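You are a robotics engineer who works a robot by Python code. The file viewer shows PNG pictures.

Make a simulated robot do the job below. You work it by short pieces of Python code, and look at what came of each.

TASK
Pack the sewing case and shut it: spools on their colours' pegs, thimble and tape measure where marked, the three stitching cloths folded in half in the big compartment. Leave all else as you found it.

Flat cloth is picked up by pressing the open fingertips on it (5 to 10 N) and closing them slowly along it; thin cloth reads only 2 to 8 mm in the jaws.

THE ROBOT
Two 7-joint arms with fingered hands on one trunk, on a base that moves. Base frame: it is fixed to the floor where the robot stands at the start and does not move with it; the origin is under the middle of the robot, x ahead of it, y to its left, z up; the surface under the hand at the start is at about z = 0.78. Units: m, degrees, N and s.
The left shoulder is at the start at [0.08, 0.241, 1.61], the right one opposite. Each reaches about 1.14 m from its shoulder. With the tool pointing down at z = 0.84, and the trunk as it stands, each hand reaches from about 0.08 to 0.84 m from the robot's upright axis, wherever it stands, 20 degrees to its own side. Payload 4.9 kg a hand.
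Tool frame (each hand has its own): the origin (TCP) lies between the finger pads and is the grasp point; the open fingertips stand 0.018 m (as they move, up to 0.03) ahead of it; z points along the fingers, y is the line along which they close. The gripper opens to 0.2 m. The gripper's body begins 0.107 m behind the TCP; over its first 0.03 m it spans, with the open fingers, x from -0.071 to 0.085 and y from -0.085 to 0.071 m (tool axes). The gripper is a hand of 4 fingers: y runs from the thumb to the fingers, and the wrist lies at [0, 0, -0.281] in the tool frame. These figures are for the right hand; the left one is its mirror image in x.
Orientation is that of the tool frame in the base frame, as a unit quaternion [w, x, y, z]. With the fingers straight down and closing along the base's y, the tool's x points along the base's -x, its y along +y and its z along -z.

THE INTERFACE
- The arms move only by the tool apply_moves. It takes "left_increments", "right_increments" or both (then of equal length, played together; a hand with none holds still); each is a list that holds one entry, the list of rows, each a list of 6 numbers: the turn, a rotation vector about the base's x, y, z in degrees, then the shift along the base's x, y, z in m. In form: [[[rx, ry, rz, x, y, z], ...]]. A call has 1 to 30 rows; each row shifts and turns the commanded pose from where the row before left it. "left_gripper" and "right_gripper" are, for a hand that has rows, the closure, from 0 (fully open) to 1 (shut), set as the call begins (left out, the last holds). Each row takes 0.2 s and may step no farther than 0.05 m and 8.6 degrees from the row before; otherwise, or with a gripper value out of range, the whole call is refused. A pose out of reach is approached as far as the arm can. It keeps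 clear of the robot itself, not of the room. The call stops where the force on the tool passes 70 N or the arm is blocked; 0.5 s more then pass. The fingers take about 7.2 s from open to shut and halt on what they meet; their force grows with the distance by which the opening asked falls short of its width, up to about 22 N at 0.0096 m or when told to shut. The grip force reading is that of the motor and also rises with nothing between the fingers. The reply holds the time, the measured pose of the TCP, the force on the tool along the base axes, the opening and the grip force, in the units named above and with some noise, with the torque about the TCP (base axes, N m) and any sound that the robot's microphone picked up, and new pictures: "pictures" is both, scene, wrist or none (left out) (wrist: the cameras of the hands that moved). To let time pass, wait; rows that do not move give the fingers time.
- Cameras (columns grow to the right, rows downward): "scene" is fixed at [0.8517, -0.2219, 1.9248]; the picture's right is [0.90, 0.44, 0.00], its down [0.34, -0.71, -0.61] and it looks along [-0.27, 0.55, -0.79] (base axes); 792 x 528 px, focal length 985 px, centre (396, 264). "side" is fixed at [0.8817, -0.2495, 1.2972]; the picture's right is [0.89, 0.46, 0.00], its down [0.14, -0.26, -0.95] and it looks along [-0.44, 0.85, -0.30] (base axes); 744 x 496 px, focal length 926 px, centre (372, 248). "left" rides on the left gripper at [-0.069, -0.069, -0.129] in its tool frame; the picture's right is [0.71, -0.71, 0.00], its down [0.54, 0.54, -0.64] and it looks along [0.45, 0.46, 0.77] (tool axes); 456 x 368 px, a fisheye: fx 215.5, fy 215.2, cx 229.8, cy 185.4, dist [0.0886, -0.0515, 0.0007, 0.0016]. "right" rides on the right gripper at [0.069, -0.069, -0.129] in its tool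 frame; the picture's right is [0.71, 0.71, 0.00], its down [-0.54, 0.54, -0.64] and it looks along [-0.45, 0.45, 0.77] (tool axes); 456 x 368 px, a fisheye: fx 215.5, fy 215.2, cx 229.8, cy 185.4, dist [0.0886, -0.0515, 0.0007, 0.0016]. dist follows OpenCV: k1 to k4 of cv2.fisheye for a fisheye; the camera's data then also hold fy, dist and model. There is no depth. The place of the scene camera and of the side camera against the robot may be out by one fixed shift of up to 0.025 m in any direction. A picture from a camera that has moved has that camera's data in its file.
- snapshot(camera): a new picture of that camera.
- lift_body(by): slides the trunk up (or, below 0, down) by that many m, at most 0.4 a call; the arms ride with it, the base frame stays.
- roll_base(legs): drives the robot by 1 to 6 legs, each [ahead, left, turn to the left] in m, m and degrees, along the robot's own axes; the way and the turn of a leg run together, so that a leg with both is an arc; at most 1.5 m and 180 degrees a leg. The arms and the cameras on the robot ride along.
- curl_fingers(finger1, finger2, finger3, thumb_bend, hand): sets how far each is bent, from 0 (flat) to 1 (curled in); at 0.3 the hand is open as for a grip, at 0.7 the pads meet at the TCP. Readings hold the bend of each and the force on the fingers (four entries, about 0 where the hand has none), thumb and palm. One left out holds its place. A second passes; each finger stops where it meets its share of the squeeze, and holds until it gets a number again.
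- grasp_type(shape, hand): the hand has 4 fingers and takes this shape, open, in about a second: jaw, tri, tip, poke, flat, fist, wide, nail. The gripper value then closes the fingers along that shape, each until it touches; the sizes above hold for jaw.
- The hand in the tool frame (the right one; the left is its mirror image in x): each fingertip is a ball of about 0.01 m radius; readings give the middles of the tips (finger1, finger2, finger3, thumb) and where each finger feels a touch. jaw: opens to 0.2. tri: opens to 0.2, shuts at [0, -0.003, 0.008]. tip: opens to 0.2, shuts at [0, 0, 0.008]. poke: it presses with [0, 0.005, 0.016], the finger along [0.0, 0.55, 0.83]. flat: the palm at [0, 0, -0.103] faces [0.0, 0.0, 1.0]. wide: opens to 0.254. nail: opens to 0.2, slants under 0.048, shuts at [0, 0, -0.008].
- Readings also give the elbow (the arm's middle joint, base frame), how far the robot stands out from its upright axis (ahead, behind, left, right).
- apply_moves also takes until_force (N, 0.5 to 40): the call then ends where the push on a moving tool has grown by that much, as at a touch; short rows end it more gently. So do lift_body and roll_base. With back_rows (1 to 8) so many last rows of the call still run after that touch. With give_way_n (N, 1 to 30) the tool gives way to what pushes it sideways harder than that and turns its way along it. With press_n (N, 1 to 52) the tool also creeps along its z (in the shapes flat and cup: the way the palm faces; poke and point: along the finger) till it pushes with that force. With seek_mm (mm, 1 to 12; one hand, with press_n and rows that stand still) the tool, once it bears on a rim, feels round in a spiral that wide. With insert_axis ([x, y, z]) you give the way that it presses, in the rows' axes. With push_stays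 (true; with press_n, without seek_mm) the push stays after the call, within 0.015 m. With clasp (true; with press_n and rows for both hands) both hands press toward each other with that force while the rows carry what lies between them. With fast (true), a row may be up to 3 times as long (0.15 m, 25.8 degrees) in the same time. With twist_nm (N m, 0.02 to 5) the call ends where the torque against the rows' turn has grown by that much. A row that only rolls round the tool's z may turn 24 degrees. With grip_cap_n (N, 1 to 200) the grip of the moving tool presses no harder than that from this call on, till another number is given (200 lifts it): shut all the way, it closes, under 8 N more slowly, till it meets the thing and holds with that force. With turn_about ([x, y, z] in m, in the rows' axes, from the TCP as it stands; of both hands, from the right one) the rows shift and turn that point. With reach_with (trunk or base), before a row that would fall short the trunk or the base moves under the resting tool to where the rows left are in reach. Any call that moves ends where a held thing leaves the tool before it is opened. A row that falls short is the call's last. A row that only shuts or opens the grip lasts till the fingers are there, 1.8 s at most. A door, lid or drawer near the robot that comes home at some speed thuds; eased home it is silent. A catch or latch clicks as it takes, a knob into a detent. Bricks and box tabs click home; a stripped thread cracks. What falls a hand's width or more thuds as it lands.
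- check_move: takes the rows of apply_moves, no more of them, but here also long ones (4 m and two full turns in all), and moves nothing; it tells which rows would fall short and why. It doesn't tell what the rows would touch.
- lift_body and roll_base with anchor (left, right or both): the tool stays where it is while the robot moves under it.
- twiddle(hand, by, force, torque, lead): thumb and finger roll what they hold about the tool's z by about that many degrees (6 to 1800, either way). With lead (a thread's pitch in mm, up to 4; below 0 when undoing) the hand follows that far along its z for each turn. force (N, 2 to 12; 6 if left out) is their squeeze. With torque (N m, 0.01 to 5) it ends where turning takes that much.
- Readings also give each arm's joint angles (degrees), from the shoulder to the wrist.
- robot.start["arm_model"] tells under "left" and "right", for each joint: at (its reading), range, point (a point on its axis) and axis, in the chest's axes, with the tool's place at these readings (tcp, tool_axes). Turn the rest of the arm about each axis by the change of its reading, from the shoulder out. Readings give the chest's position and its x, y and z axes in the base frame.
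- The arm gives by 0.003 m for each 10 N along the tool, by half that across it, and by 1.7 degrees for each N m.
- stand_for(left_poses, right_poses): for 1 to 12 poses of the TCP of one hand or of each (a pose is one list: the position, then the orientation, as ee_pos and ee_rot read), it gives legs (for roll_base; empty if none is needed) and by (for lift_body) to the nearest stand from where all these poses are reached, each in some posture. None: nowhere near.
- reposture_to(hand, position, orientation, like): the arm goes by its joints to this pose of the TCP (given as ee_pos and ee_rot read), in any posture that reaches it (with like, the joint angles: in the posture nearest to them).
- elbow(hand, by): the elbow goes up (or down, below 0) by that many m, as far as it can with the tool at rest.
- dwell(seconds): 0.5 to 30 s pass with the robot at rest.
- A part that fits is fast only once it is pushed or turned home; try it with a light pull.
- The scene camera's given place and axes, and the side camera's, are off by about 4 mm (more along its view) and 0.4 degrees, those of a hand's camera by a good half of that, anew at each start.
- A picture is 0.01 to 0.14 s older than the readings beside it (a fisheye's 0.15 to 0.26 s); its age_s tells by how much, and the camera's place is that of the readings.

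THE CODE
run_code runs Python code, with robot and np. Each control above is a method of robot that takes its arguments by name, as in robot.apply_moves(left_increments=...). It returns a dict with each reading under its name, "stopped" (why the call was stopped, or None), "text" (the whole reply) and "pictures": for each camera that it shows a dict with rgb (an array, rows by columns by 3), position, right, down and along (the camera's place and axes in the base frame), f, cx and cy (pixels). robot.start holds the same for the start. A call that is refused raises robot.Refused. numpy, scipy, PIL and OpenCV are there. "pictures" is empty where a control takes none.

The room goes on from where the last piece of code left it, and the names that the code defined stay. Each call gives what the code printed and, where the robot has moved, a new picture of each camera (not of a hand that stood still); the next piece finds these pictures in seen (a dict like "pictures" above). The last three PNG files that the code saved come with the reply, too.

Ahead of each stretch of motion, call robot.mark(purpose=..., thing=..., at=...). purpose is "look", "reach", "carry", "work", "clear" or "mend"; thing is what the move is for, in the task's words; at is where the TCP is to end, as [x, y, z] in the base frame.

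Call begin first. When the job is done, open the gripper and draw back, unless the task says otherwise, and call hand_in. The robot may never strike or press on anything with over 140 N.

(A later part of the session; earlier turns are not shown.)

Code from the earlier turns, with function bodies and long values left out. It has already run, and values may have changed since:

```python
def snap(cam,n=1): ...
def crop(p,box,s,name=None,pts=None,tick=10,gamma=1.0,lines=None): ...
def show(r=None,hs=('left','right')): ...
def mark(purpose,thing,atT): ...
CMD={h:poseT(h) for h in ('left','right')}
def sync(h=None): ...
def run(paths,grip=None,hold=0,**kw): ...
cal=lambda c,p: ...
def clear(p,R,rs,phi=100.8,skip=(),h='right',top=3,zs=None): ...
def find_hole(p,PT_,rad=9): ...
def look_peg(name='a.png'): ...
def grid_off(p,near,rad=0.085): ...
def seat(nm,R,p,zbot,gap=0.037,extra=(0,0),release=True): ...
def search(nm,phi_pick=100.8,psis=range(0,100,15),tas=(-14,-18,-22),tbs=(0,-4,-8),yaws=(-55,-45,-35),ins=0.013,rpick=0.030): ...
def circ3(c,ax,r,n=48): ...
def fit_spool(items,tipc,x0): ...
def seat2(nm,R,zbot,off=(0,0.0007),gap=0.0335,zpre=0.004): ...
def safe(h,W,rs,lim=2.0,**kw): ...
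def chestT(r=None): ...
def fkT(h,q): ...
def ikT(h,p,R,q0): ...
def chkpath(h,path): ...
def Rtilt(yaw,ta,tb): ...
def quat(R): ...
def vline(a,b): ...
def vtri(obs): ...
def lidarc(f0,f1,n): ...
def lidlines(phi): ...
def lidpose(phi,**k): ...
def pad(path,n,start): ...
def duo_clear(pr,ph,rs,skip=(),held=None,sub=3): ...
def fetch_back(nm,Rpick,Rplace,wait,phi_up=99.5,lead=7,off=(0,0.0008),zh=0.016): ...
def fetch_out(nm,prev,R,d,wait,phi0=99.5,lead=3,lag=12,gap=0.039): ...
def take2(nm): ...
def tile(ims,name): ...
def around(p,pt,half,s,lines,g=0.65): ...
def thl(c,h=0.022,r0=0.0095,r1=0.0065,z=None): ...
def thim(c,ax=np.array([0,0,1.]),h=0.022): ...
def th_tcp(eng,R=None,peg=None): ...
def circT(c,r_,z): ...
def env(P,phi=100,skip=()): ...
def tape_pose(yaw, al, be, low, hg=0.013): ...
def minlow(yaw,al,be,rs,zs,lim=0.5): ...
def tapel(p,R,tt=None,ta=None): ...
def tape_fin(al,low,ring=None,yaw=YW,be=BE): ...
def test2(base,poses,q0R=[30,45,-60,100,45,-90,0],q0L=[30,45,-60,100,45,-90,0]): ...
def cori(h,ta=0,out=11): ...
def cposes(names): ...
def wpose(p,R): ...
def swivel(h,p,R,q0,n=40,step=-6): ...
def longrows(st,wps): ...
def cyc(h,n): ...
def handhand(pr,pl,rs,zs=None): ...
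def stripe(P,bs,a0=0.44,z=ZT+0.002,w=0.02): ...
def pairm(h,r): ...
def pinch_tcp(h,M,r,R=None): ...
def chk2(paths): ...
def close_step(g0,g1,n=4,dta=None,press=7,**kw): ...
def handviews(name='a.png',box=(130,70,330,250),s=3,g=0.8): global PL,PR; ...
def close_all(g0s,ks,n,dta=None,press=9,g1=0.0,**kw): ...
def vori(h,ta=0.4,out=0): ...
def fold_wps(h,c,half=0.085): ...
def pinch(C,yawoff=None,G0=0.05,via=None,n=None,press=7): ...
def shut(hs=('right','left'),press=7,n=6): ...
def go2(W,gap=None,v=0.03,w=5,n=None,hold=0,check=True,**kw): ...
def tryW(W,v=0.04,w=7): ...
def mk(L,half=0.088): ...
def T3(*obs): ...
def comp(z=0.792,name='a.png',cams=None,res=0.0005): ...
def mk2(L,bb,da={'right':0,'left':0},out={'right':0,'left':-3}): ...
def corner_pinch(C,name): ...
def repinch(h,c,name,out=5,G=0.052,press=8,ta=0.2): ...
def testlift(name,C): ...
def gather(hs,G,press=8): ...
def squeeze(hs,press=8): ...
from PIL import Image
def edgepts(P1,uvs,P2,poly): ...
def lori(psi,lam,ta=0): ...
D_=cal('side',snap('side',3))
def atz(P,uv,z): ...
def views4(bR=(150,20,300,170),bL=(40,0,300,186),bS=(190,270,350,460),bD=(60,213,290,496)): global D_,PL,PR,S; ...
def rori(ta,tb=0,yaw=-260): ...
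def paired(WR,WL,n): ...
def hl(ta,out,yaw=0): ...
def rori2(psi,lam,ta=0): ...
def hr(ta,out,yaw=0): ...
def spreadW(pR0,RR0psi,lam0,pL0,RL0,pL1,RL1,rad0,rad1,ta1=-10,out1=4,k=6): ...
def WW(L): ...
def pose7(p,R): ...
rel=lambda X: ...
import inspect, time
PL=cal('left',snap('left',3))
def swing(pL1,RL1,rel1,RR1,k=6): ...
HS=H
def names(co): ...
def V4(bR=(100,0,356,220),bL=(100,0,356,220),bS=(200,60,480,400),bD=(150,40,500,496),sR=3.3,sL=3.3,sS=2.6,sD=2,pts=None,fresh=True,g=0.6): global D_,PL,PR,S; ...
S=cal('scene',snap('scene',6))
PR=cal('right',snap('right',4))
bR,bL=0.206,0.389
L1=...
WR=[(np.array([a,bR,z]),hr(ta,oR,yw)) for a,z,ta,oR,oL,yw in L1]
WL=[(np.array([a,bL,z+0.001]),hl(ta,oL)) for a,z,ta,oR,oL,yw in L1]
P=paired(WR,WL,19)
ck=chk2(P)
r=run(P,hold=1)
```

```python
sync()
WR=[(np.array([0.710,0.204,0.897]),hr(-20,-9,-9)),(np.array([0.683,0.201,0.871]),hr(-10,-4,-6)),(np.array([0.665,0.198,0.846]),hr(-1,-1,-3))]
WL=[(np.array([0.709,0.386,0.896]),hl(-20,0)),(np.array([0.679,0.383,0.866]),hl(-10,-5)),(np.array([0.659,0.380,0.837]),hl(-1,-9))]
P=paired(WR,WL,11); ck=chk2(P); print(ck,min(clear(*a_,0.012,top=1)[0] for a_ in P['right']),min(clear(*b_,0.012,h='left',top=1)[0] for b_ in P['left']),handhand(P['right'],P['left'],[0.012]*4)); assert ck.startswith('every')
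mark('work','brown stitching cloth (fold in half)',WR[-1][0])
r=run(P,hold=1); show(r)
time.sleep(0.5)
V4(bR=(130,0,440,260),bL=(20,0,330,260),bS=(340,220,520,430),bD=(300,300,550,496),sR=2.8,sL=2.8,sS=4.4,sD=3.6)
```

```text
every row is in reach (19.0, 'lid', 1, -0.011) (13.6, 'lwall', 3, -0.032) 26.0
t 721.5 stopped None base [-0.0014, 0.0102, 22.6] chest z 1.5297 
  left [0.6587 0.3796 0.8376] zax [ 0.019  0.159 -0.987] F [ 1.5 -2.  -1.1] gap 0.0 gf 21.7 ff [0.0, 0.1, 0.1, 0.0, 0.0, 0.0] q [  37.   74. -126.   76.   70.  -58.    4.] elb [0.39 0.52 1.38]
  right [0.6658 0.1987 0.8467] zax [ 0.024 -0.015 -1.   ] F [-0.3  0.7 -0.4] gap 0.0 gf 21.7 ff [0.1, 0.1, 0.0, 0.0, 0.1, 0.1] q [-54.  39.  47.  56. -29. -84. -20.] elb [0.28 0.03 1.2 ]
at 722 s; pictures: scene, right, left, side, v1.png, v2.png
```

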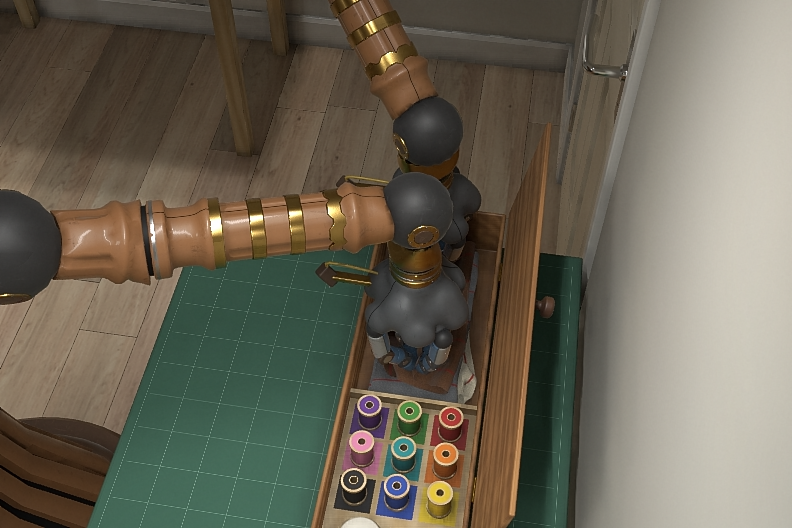

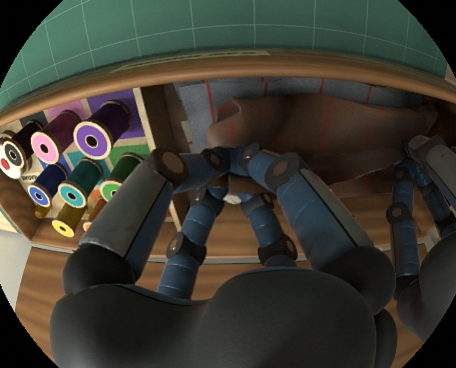

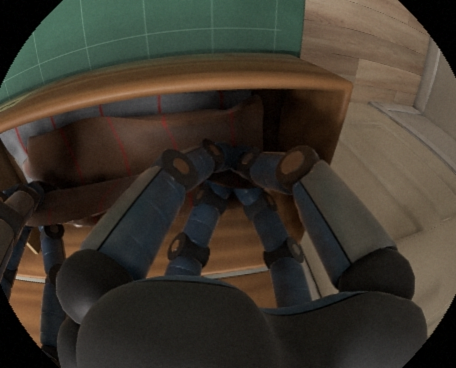

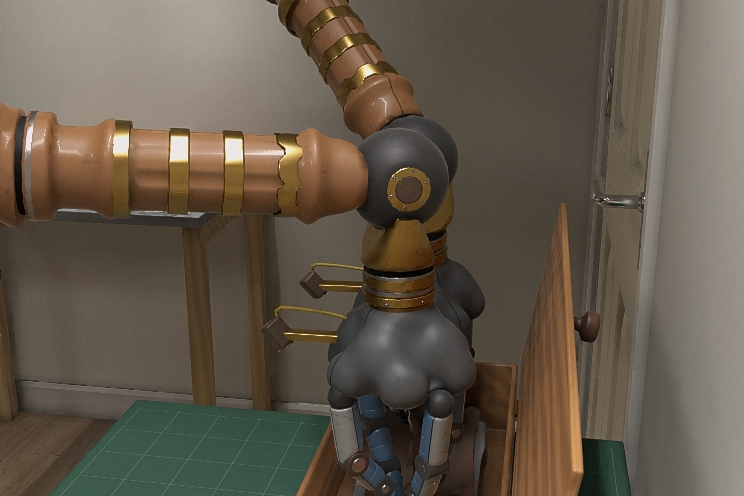

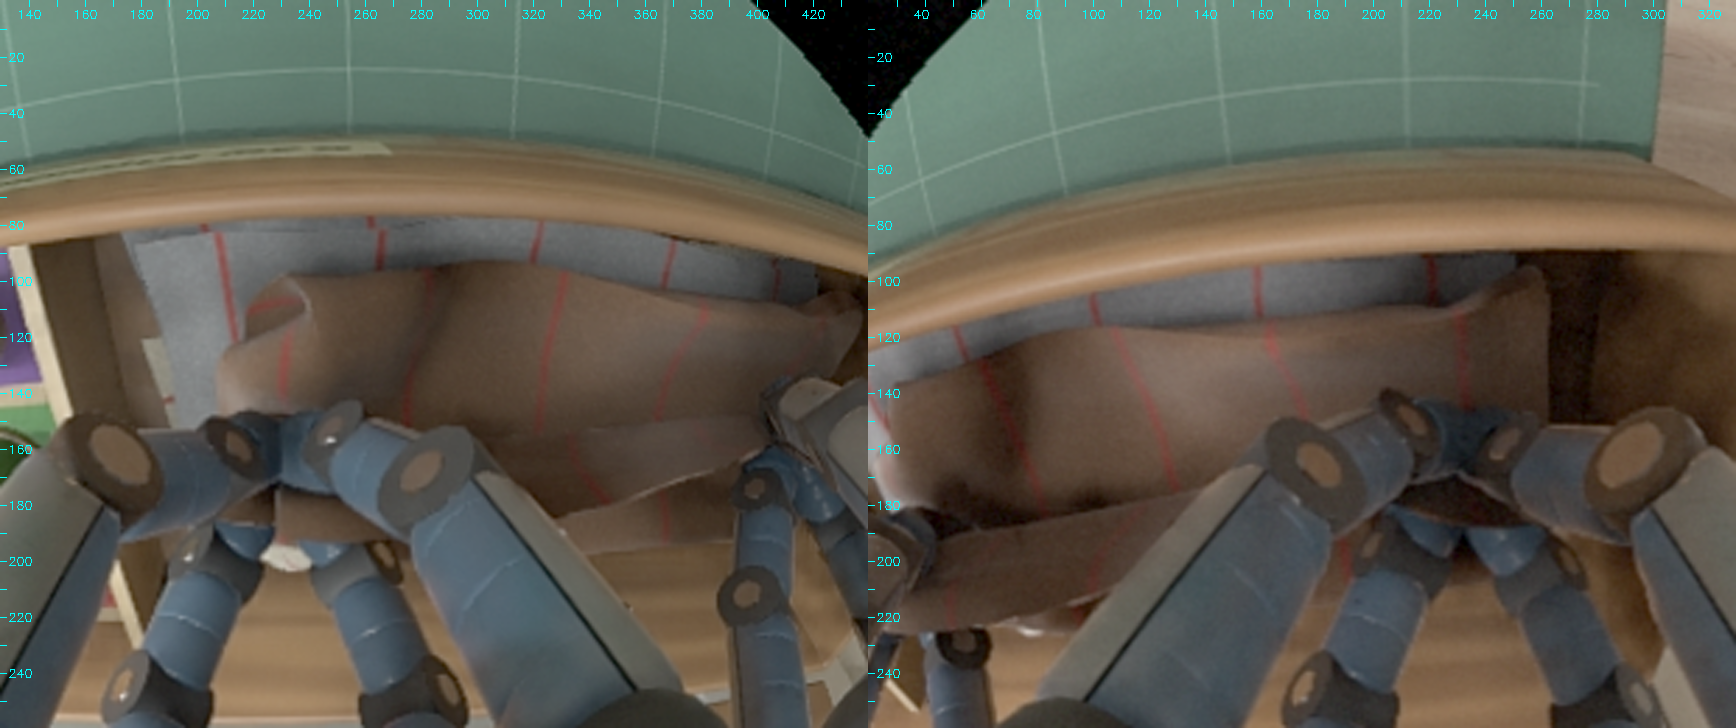

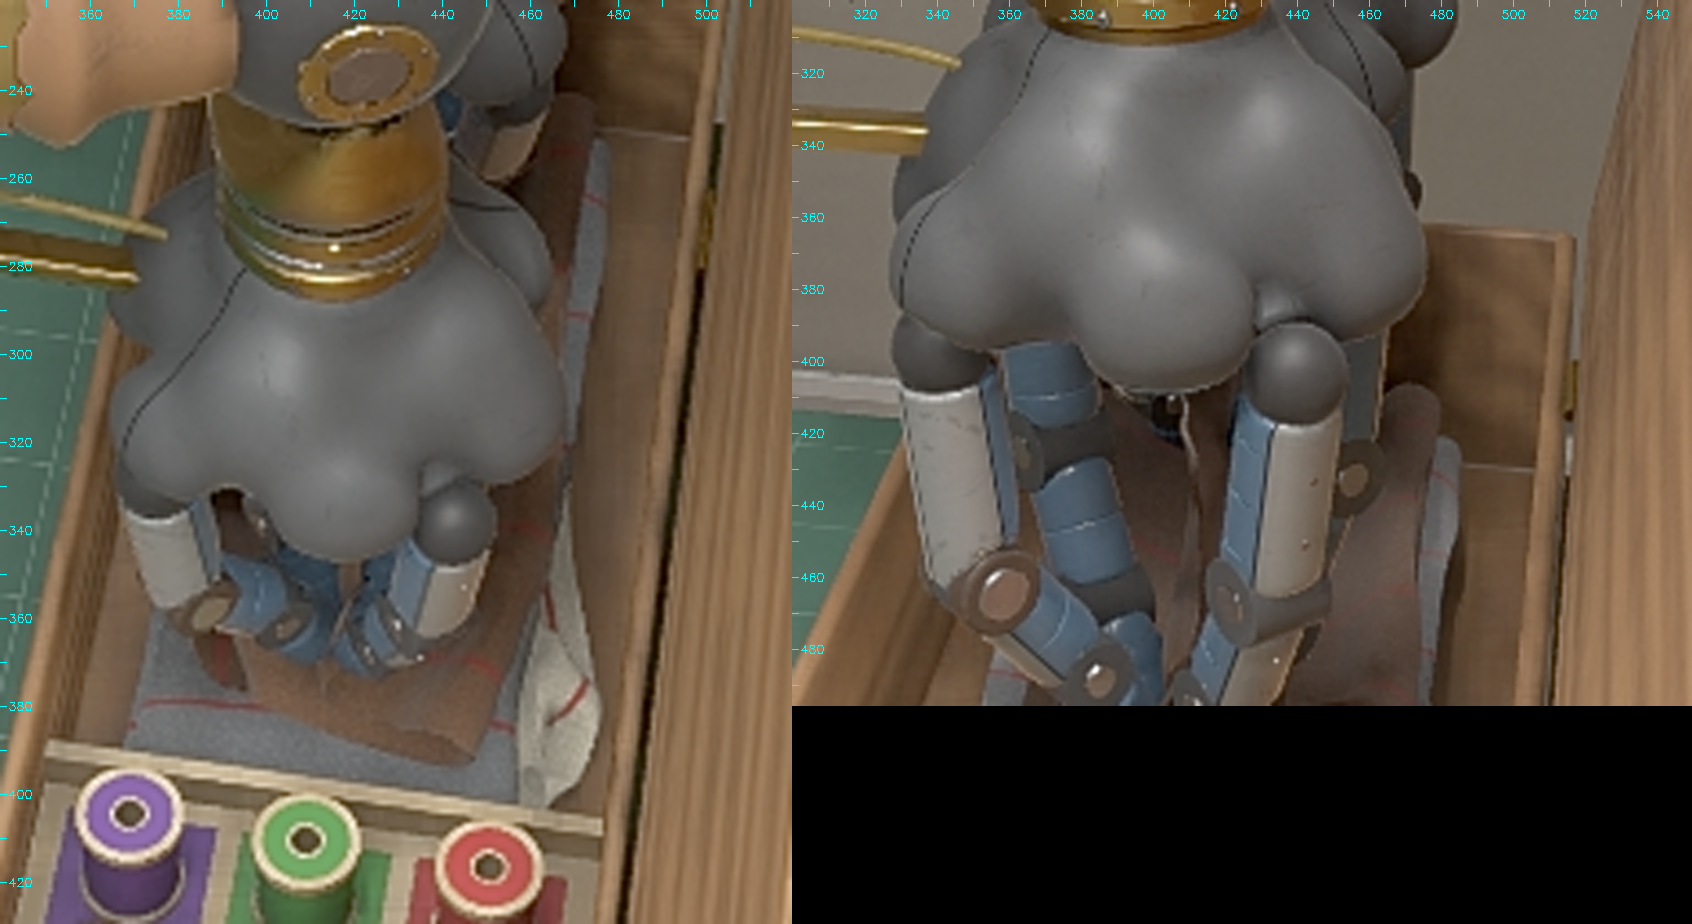

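```python
S=cal('scene',snap('scene',6)); D_=cal('side',snap('side',6))
Image.fromarray(HS([crop(S,(435,225,505,305),9,gamma=0.6),crop(D_,(440,390,510,496),8,gamma=0.6)])).save('v1.png')
crop(S,(370,330,490,410),11,'v2.png',gamma=0.6)
T3((S,(470,241.5)),(D_,(471,406.5)))
T3((S,(474,247)),(D_,(479.7,414)))
for z in (0.815,0.825,0.835): print(z,[np.round(atz(S,uv,z),3)[:2] for uv in [(474,247),(469,285),(465,340),(455,370),(447,391)]])
```

```text
[0.7104 0.4126 0.8255] [[-0.7 -0. ]
 [ 1.   0. ]]
[0.7187 0.4087 0.8192] [[ 0.4  0. ]
 [-0.6 -0. ]]
0.815 [array([0.718, 0.412]), array([0.719, 0.343]), array([0.724, 0.252]), array([0.717, 0.203]), array([0.711, 0.17 ])]
0.825 [array([0.718, 0.404]), array([0.719, 0.336]), array([0.725, 0.245]), array([0.717, 0.197]), array([0.711, 0.164])]
0.835 [array([0.719, 0.396]), array([0.719, 0.329]), array([0.725, 0.239]), array([0.718, 0.191]), array([0.712, 0.158])]
at 722 s; pictures: v1.png, v2.png
```

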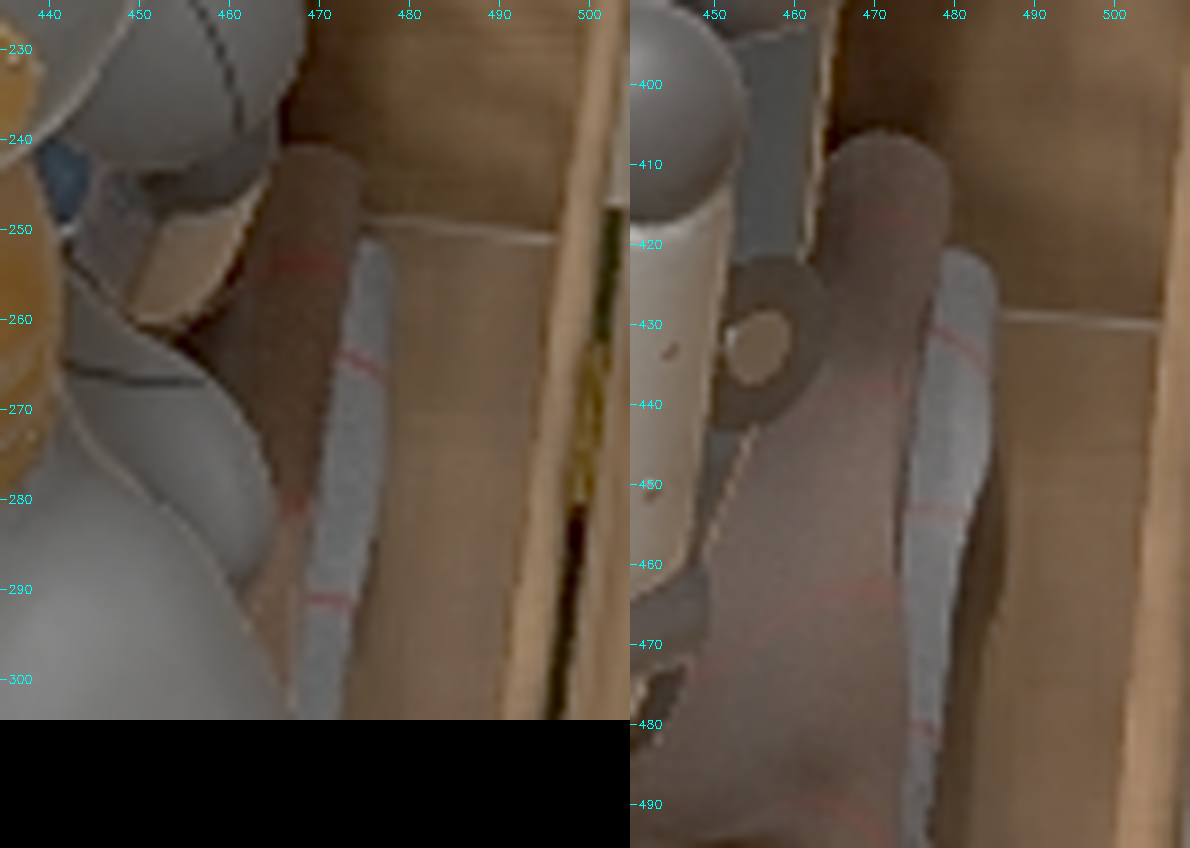

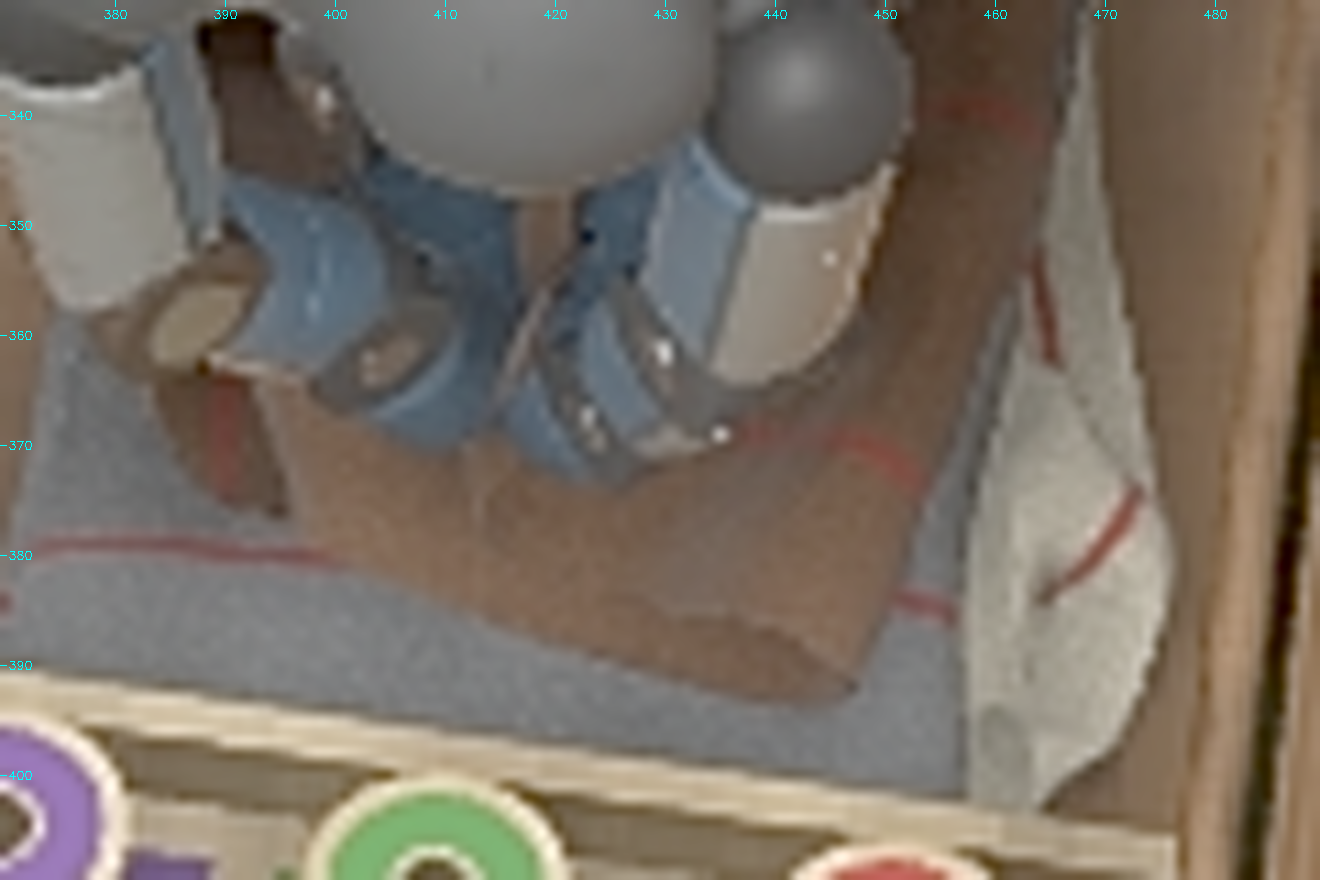

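```python
PR=cal('right',snap('right',8)); PL=cal('left',snap('left',8))
def enh(P,box,s,g=0.6):
    Q=dict(P); im=P['rgb'].astype(float); sub=im[box[1]:box[3],box[0]:box[2]]
    lo=np.percentile(sub,1); hi=np.percentile(sub,97); Q['rgb']=np.clip((im-lo)/(hi-lo)*255,0,255).astype(np.uint8)
    return crop(Q,box,s,gamma=g)
Image.fromarray(enh(PR,(260,80,440,215),8,0.9)).save('v1.png')
Image.fromarray(enh(PL,(10,95,270,240),6,0.9)).save('v2.png')
```

```text
at 722 s; pictures: v1.png, v2.png
```

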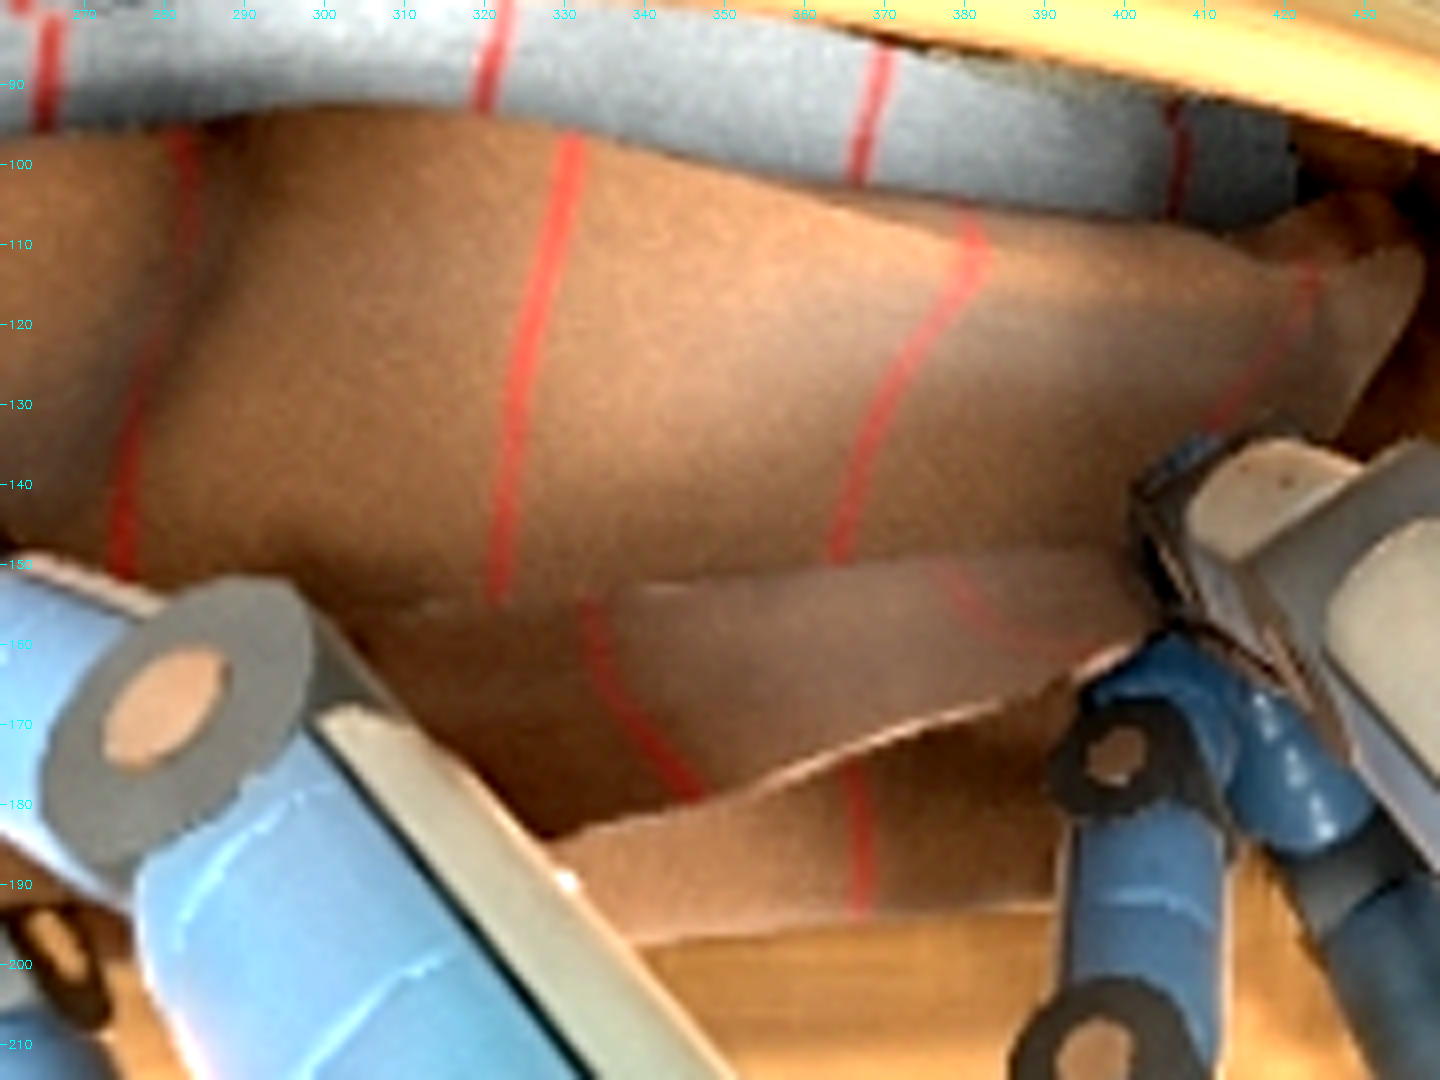

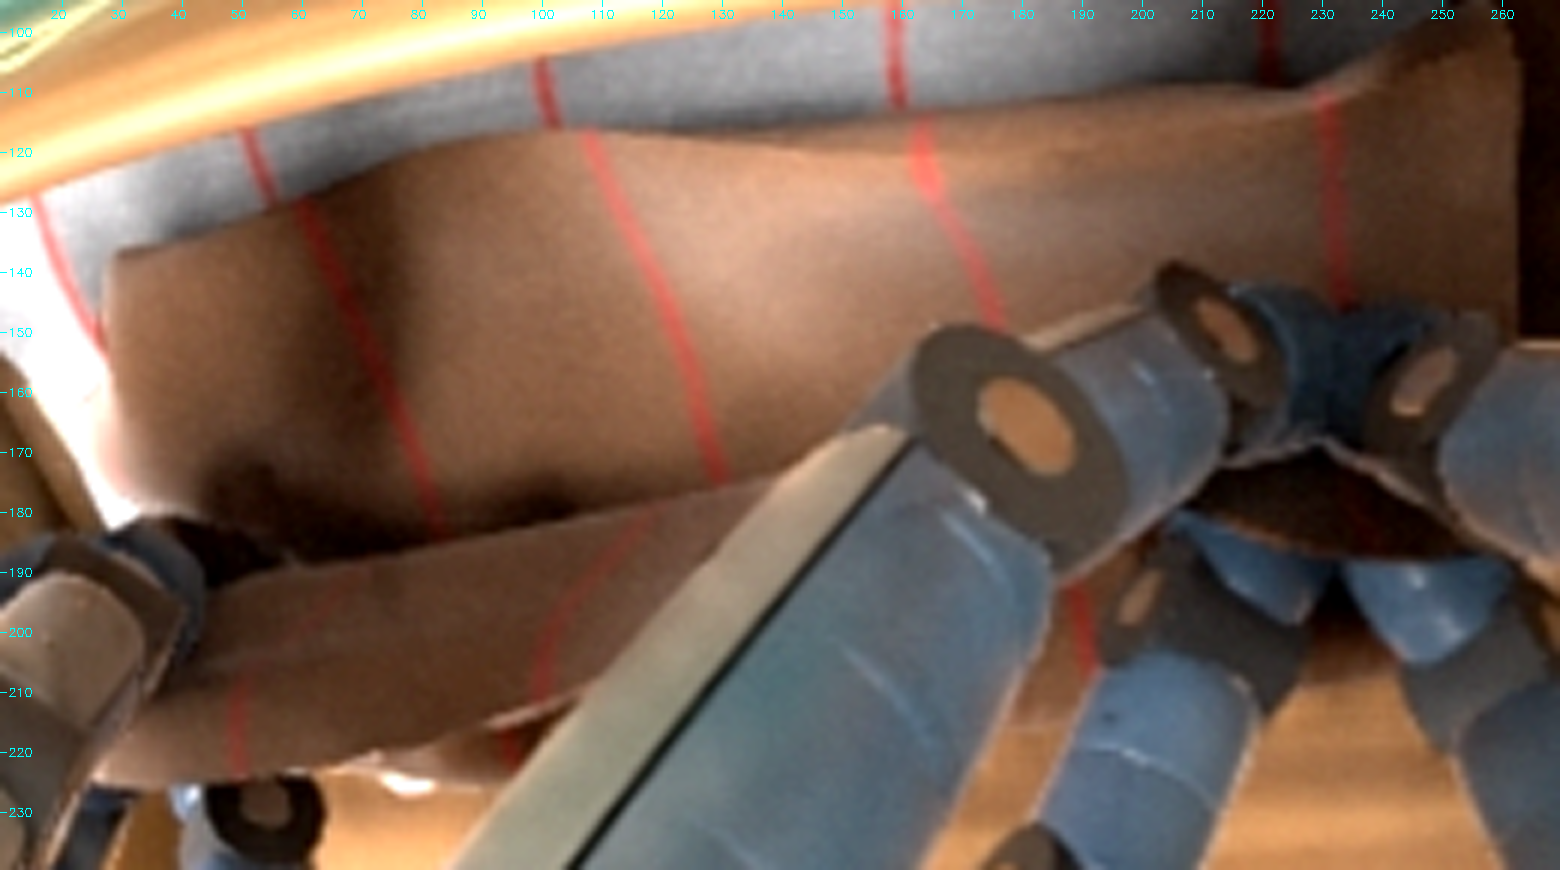

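```python
print('near edge'); T3((PR,(331,96)),(PL,(107.5,116))); T3((PR,(380.5,106.5)),(PL,(164,114))); T3((PR,(282,95)),(PL,(60,128)))
print('bottom layer stripe 3'); edgepts(PR,[(329,106),(326.5,116),(324.5,128),(323,140),(321.5,153)],PL,[(107.5,116),(112,127),(117,138),(122,150),(126,162),(130,175)])
print('bottom layer stripe 4'); edgepts(PR,[(382,112),(377,118),(372,126),(368,135),(365,146)],PL,[(164,114),(163,121),(165,128),(170,137),(175,149)])
print('top layer stripe 3'); edgepts(PR,[(333.5,156),(334,161),(336,166),(340,172),(347,179.3)],PL,[(117.5,180),(112,186),(106,192),(101,200),(99.5,206),(99,212)])
print('far'); T3((PR,(367,194)),(PL,(191,207)))
```

```text
near edge
[0.6184 0.2869 0.8022] [[-0.  -0.8]
 [ 0.2  0.8]]
[0.6202 0.3336 0.8113] [[ 0.  -1.3]
 [ 0.2  1.6]]
[0.6184 0.2428 0.806 ] [[-0.  -0.2]
 [ 0.   0.2]]
bottom layer stripe 3
(329, 106) [0.6289 0.2875 0.8007] 0.0
(326.5, 116) [0.6396 0.2878 0.7985] 0.0
(324.5, 128) [0.6524 0.2886 0.7977] 0.0
(323, 140) [0.6649 0.2891 0.7989] 0.0
(321.5, 153) [0.6783 0.2896 0.8011] 0.6
bottom layer stripe 4
(382, 112) [0.6245 0.3331 0.8166] 0.0
(377, 118) [0.6328 0.3335 0.8115] 0.0
(372, 126) [0.6441 0.3349 0.8056] 0.0
(368, 135) [0.6557 0.3362 0.8017] 0.9099019513592785
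(365, 146) [0.6627 0.3356 0.8007] 12.727266663123178
top layer stripe 3
(333.5, 156) [0.6624 0.2875 0.8304] 0.0
(334, 161) [0.6616 0.2845 0.839 ] 0.0
(336, 166) [0.6606 0.2829 0.8472] 0.0
(340, 172) [0.66   0.2829 0.8555] 0.0
(347, 179.3) [0.6595 0.2849 0.8644] 0.8123105625617661
far
[0.7109 0.3438 0.8238] [[-0.3 -3.7]
 [ 0.6  4.2]]
at 722 s; pictures: none, as the robot has not moved
```

```python
sync()
mark('clear','brown stitching cloth',CMD['right'][0]+[-0.003,0,0.002])
paths={h:[(CMD[h][0]+d,CMD[h][1]) for d in ([-0.002,0,-0.001],[-0.003,0,-0.001],[-0.003,0,0.0],[-0.003,0,0.002])] for h in ('left','right')}
r=run(paths,{'left':0.026,'right':0.026},hold=1); show(r)
PR=cal('right',snap('right',4)); PL=cal('left',snap('left',4))
Image.fromarray(enh(PR,(170,70,440,230),6,0.9)).save('v1.png')
Image.fromarray(enh(PL,(10,80,290,240),6,0.9)).save('v2.png')
```

```text
t 722.8 stopped None base [-0.0014, 0.0102, 22.6] chest z 1.5297 
  left [0.6563 0.3799 0.8396] zax [ 0.019  0.159 -0.987] F [ 1.3 -0.7 -1.4] gap 0.0267 gf 0.1 ff [0.0, 0.1, 0.0, 0.0, 0.0, 0.0] q [  37.   74. -126.   77.   70.  -58.    4.] elb [0.39 0.52 1.38]
  right [0.6628 0.1975 0.848 ] zax [ 0.024 -0.015 -1.   ] F [-1.7 -1.7 -0.7] gap 0.0258 gf 0.1 ff [0.0, 0.1, 0.1, 0.0, 0.0, 0.0] q [-54.  39.  47.  57. -29. -85. -20.] elb [0.28 0.03 1.2 ]
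at 723 s; pictures: scene, right, left, side, v1.png, v2.png
```

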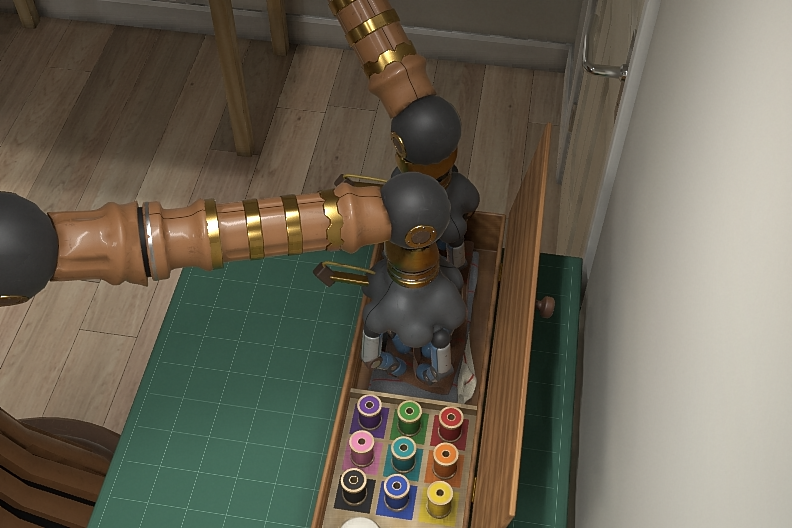

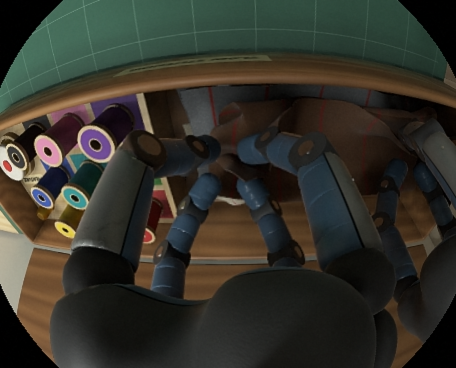

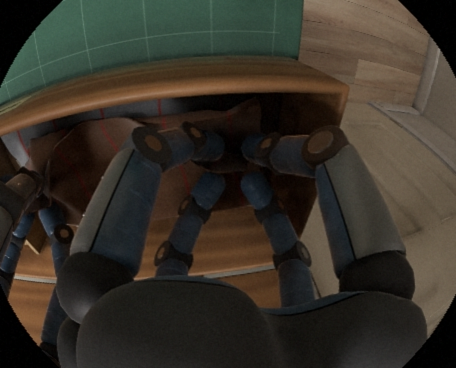

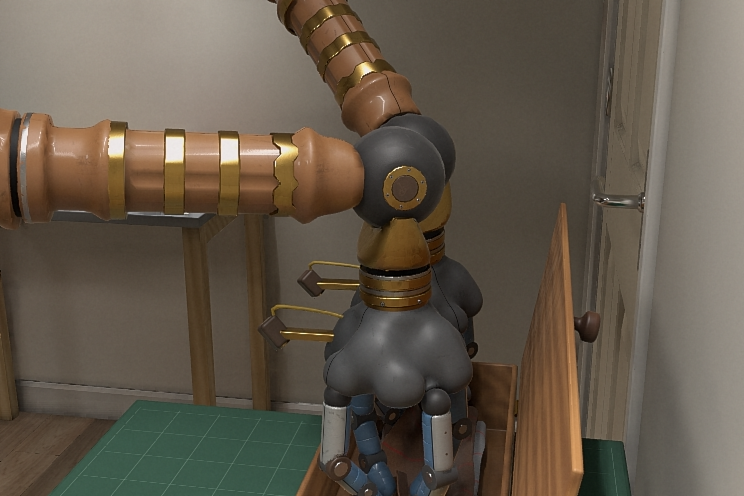

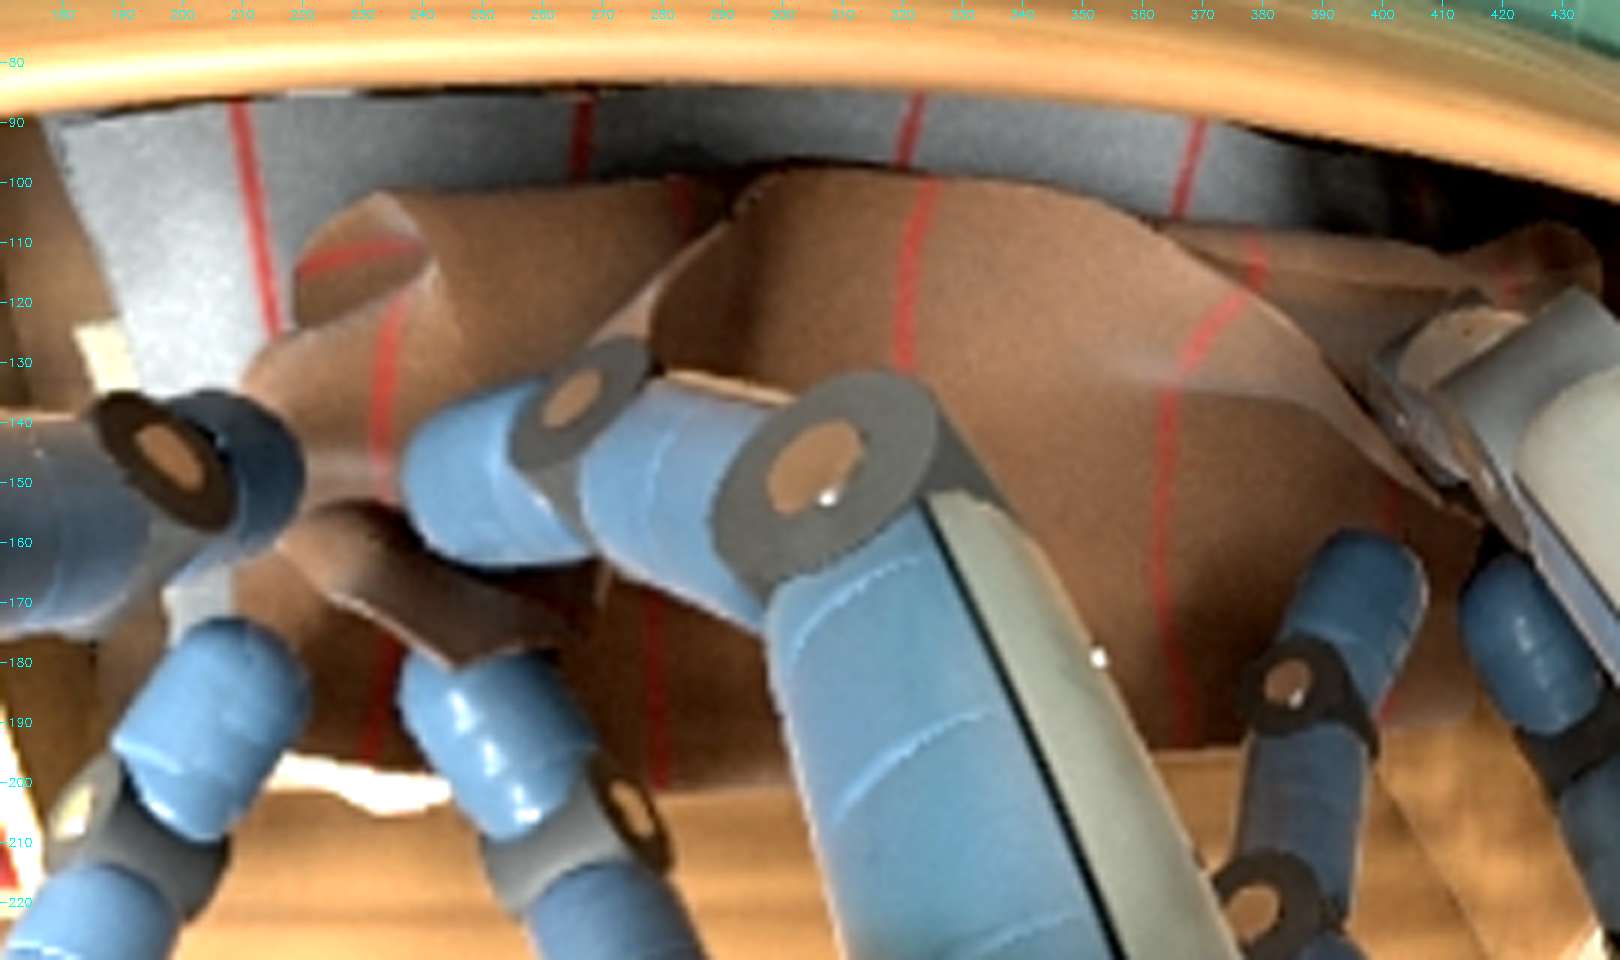

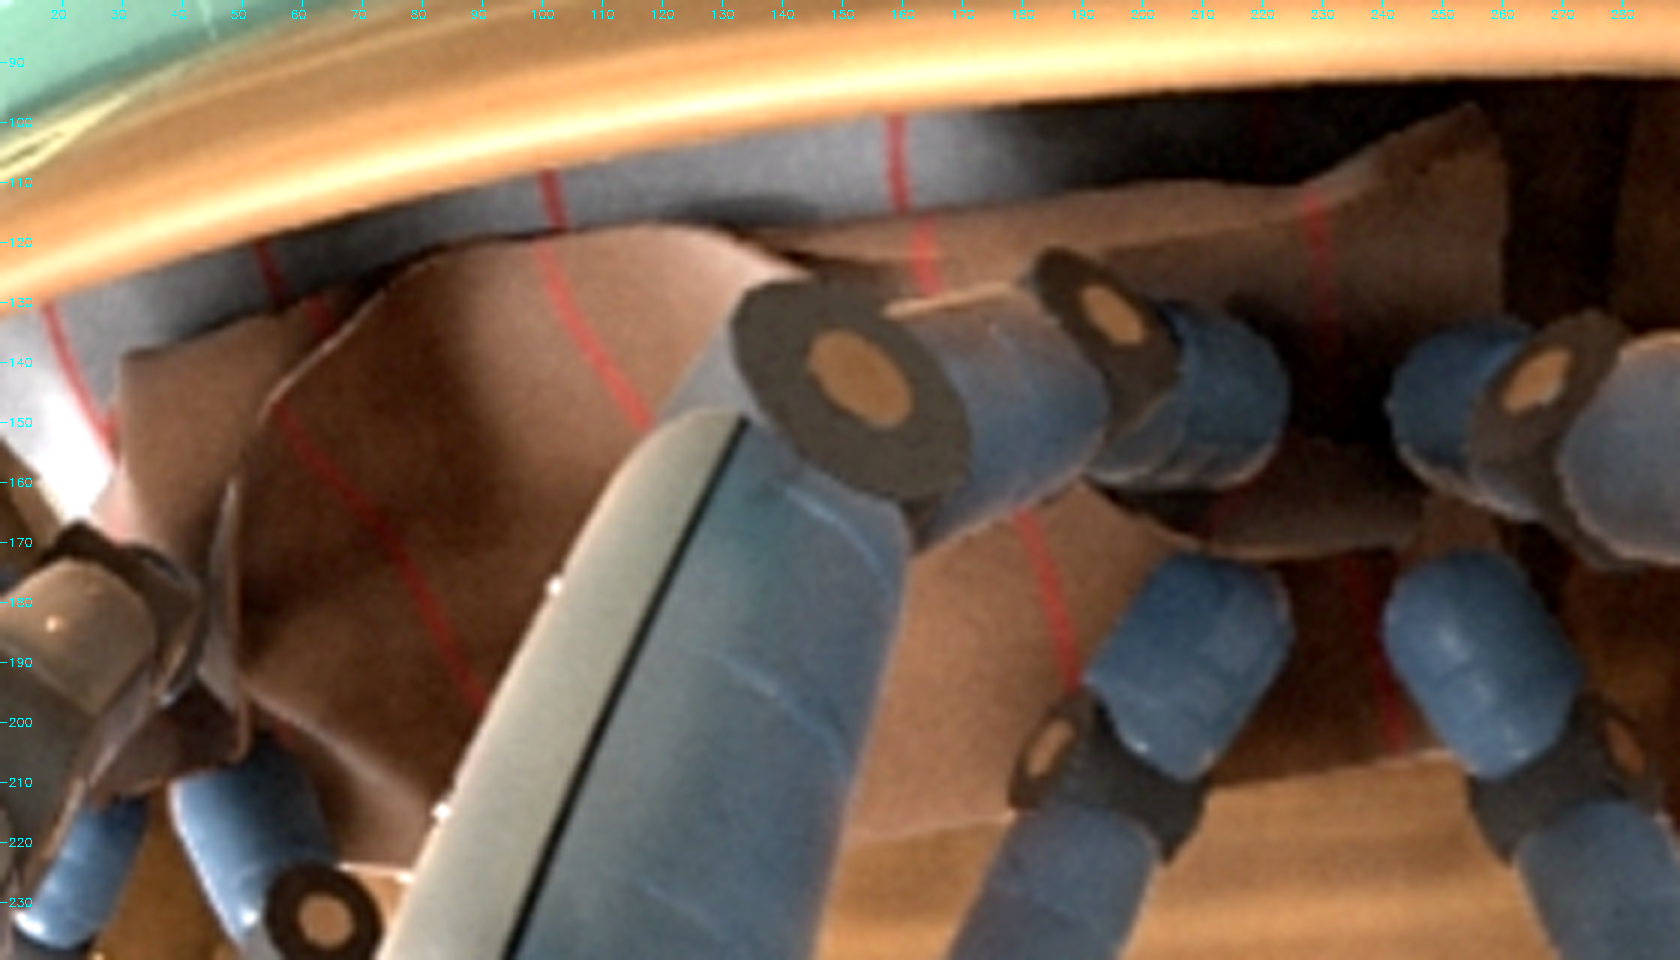

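```python
sync()
WR=[(np.array([0.650,0.196,0.846]),hr(11,0,-2)),(np.array([0.635,0.195,0.848]),hr(20,0)),(np.array([0.627,0.196,0.877]),hr(19,0)),(np.array([0.612,0.197,0.935]),hr(6,2))]
WL=[(np.array([0.645,0.377,0.836]),hl(11,-9)),(np.array([0.633,0.375,0.842]),hl(20,-8)),(np.array([0.628,0.377,0.874]),hl(19,-5)),(np.array([0.612,0.380,0.935]),hl(6,2))]
P=paired(WR,WL,13)
print(min(clear(*a_,0.023,top=1)[0] for a_ in P['right']),min(clear(*b_,0.023,h='left',top=1)[0] for b_ in P['left']),handhand(P['right'],P['left'],[0.023]*4))
ck=chk2(P); print(ck); assert ck.startswith('every')
mark('clear','brown stitching cloth',WR[-1][0])
r=run(P,hold=1); show(r)
time.sleep(1)
PR=cal('right',snap('right',4)); PL=cal('left',snap('left',4)); S=cal('scene',snap('scene',3)); D_=cal('side',snap('side',3))
Image.fromarray(enh(PR,(170,90,410,230),6.5,0.9)).save('v1.png')
Image.fromarray(enh(PL,(40,90,290,240),6.3,0.9)).save('v2.png')
```

```text
(7.6, 'front', 3, -0.01) (3.4, 'front', 0, -0.01) 26.8
every row is in reach
t 726.3 stopped None base [-0.0014, 0.0102, 22.6] chest z 1.5297 
  left [0.6117 0.3798 0.9351] zax [-0.107 -0.033 -0.994] F [-1.1 -0.6 -0.6] gap 0.0265 gf 0.1 ff [0.0, 0.1, 0.0, 0.0, 0.0, 0.1] q [  47.   80. -120.   89.   85.  -64.   -7.] elb [0.34 0.59 1.43]
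  right [0.6115 0.1972 0.9352] zax [-0.107  0.036 -0.994] F [-0.1 -0.7  0.8] gap 0.0258 gf 0.2 ff [0.1, 0.1, 0.0, 0.1, 0.1, 0.0] q [ -61.   38.   50.   74.  -24. -104.  -26.] elb [0.25 0.04 1.19]
at 726 s; pictures: scene, right, left, side, v1.png, v2.png
```

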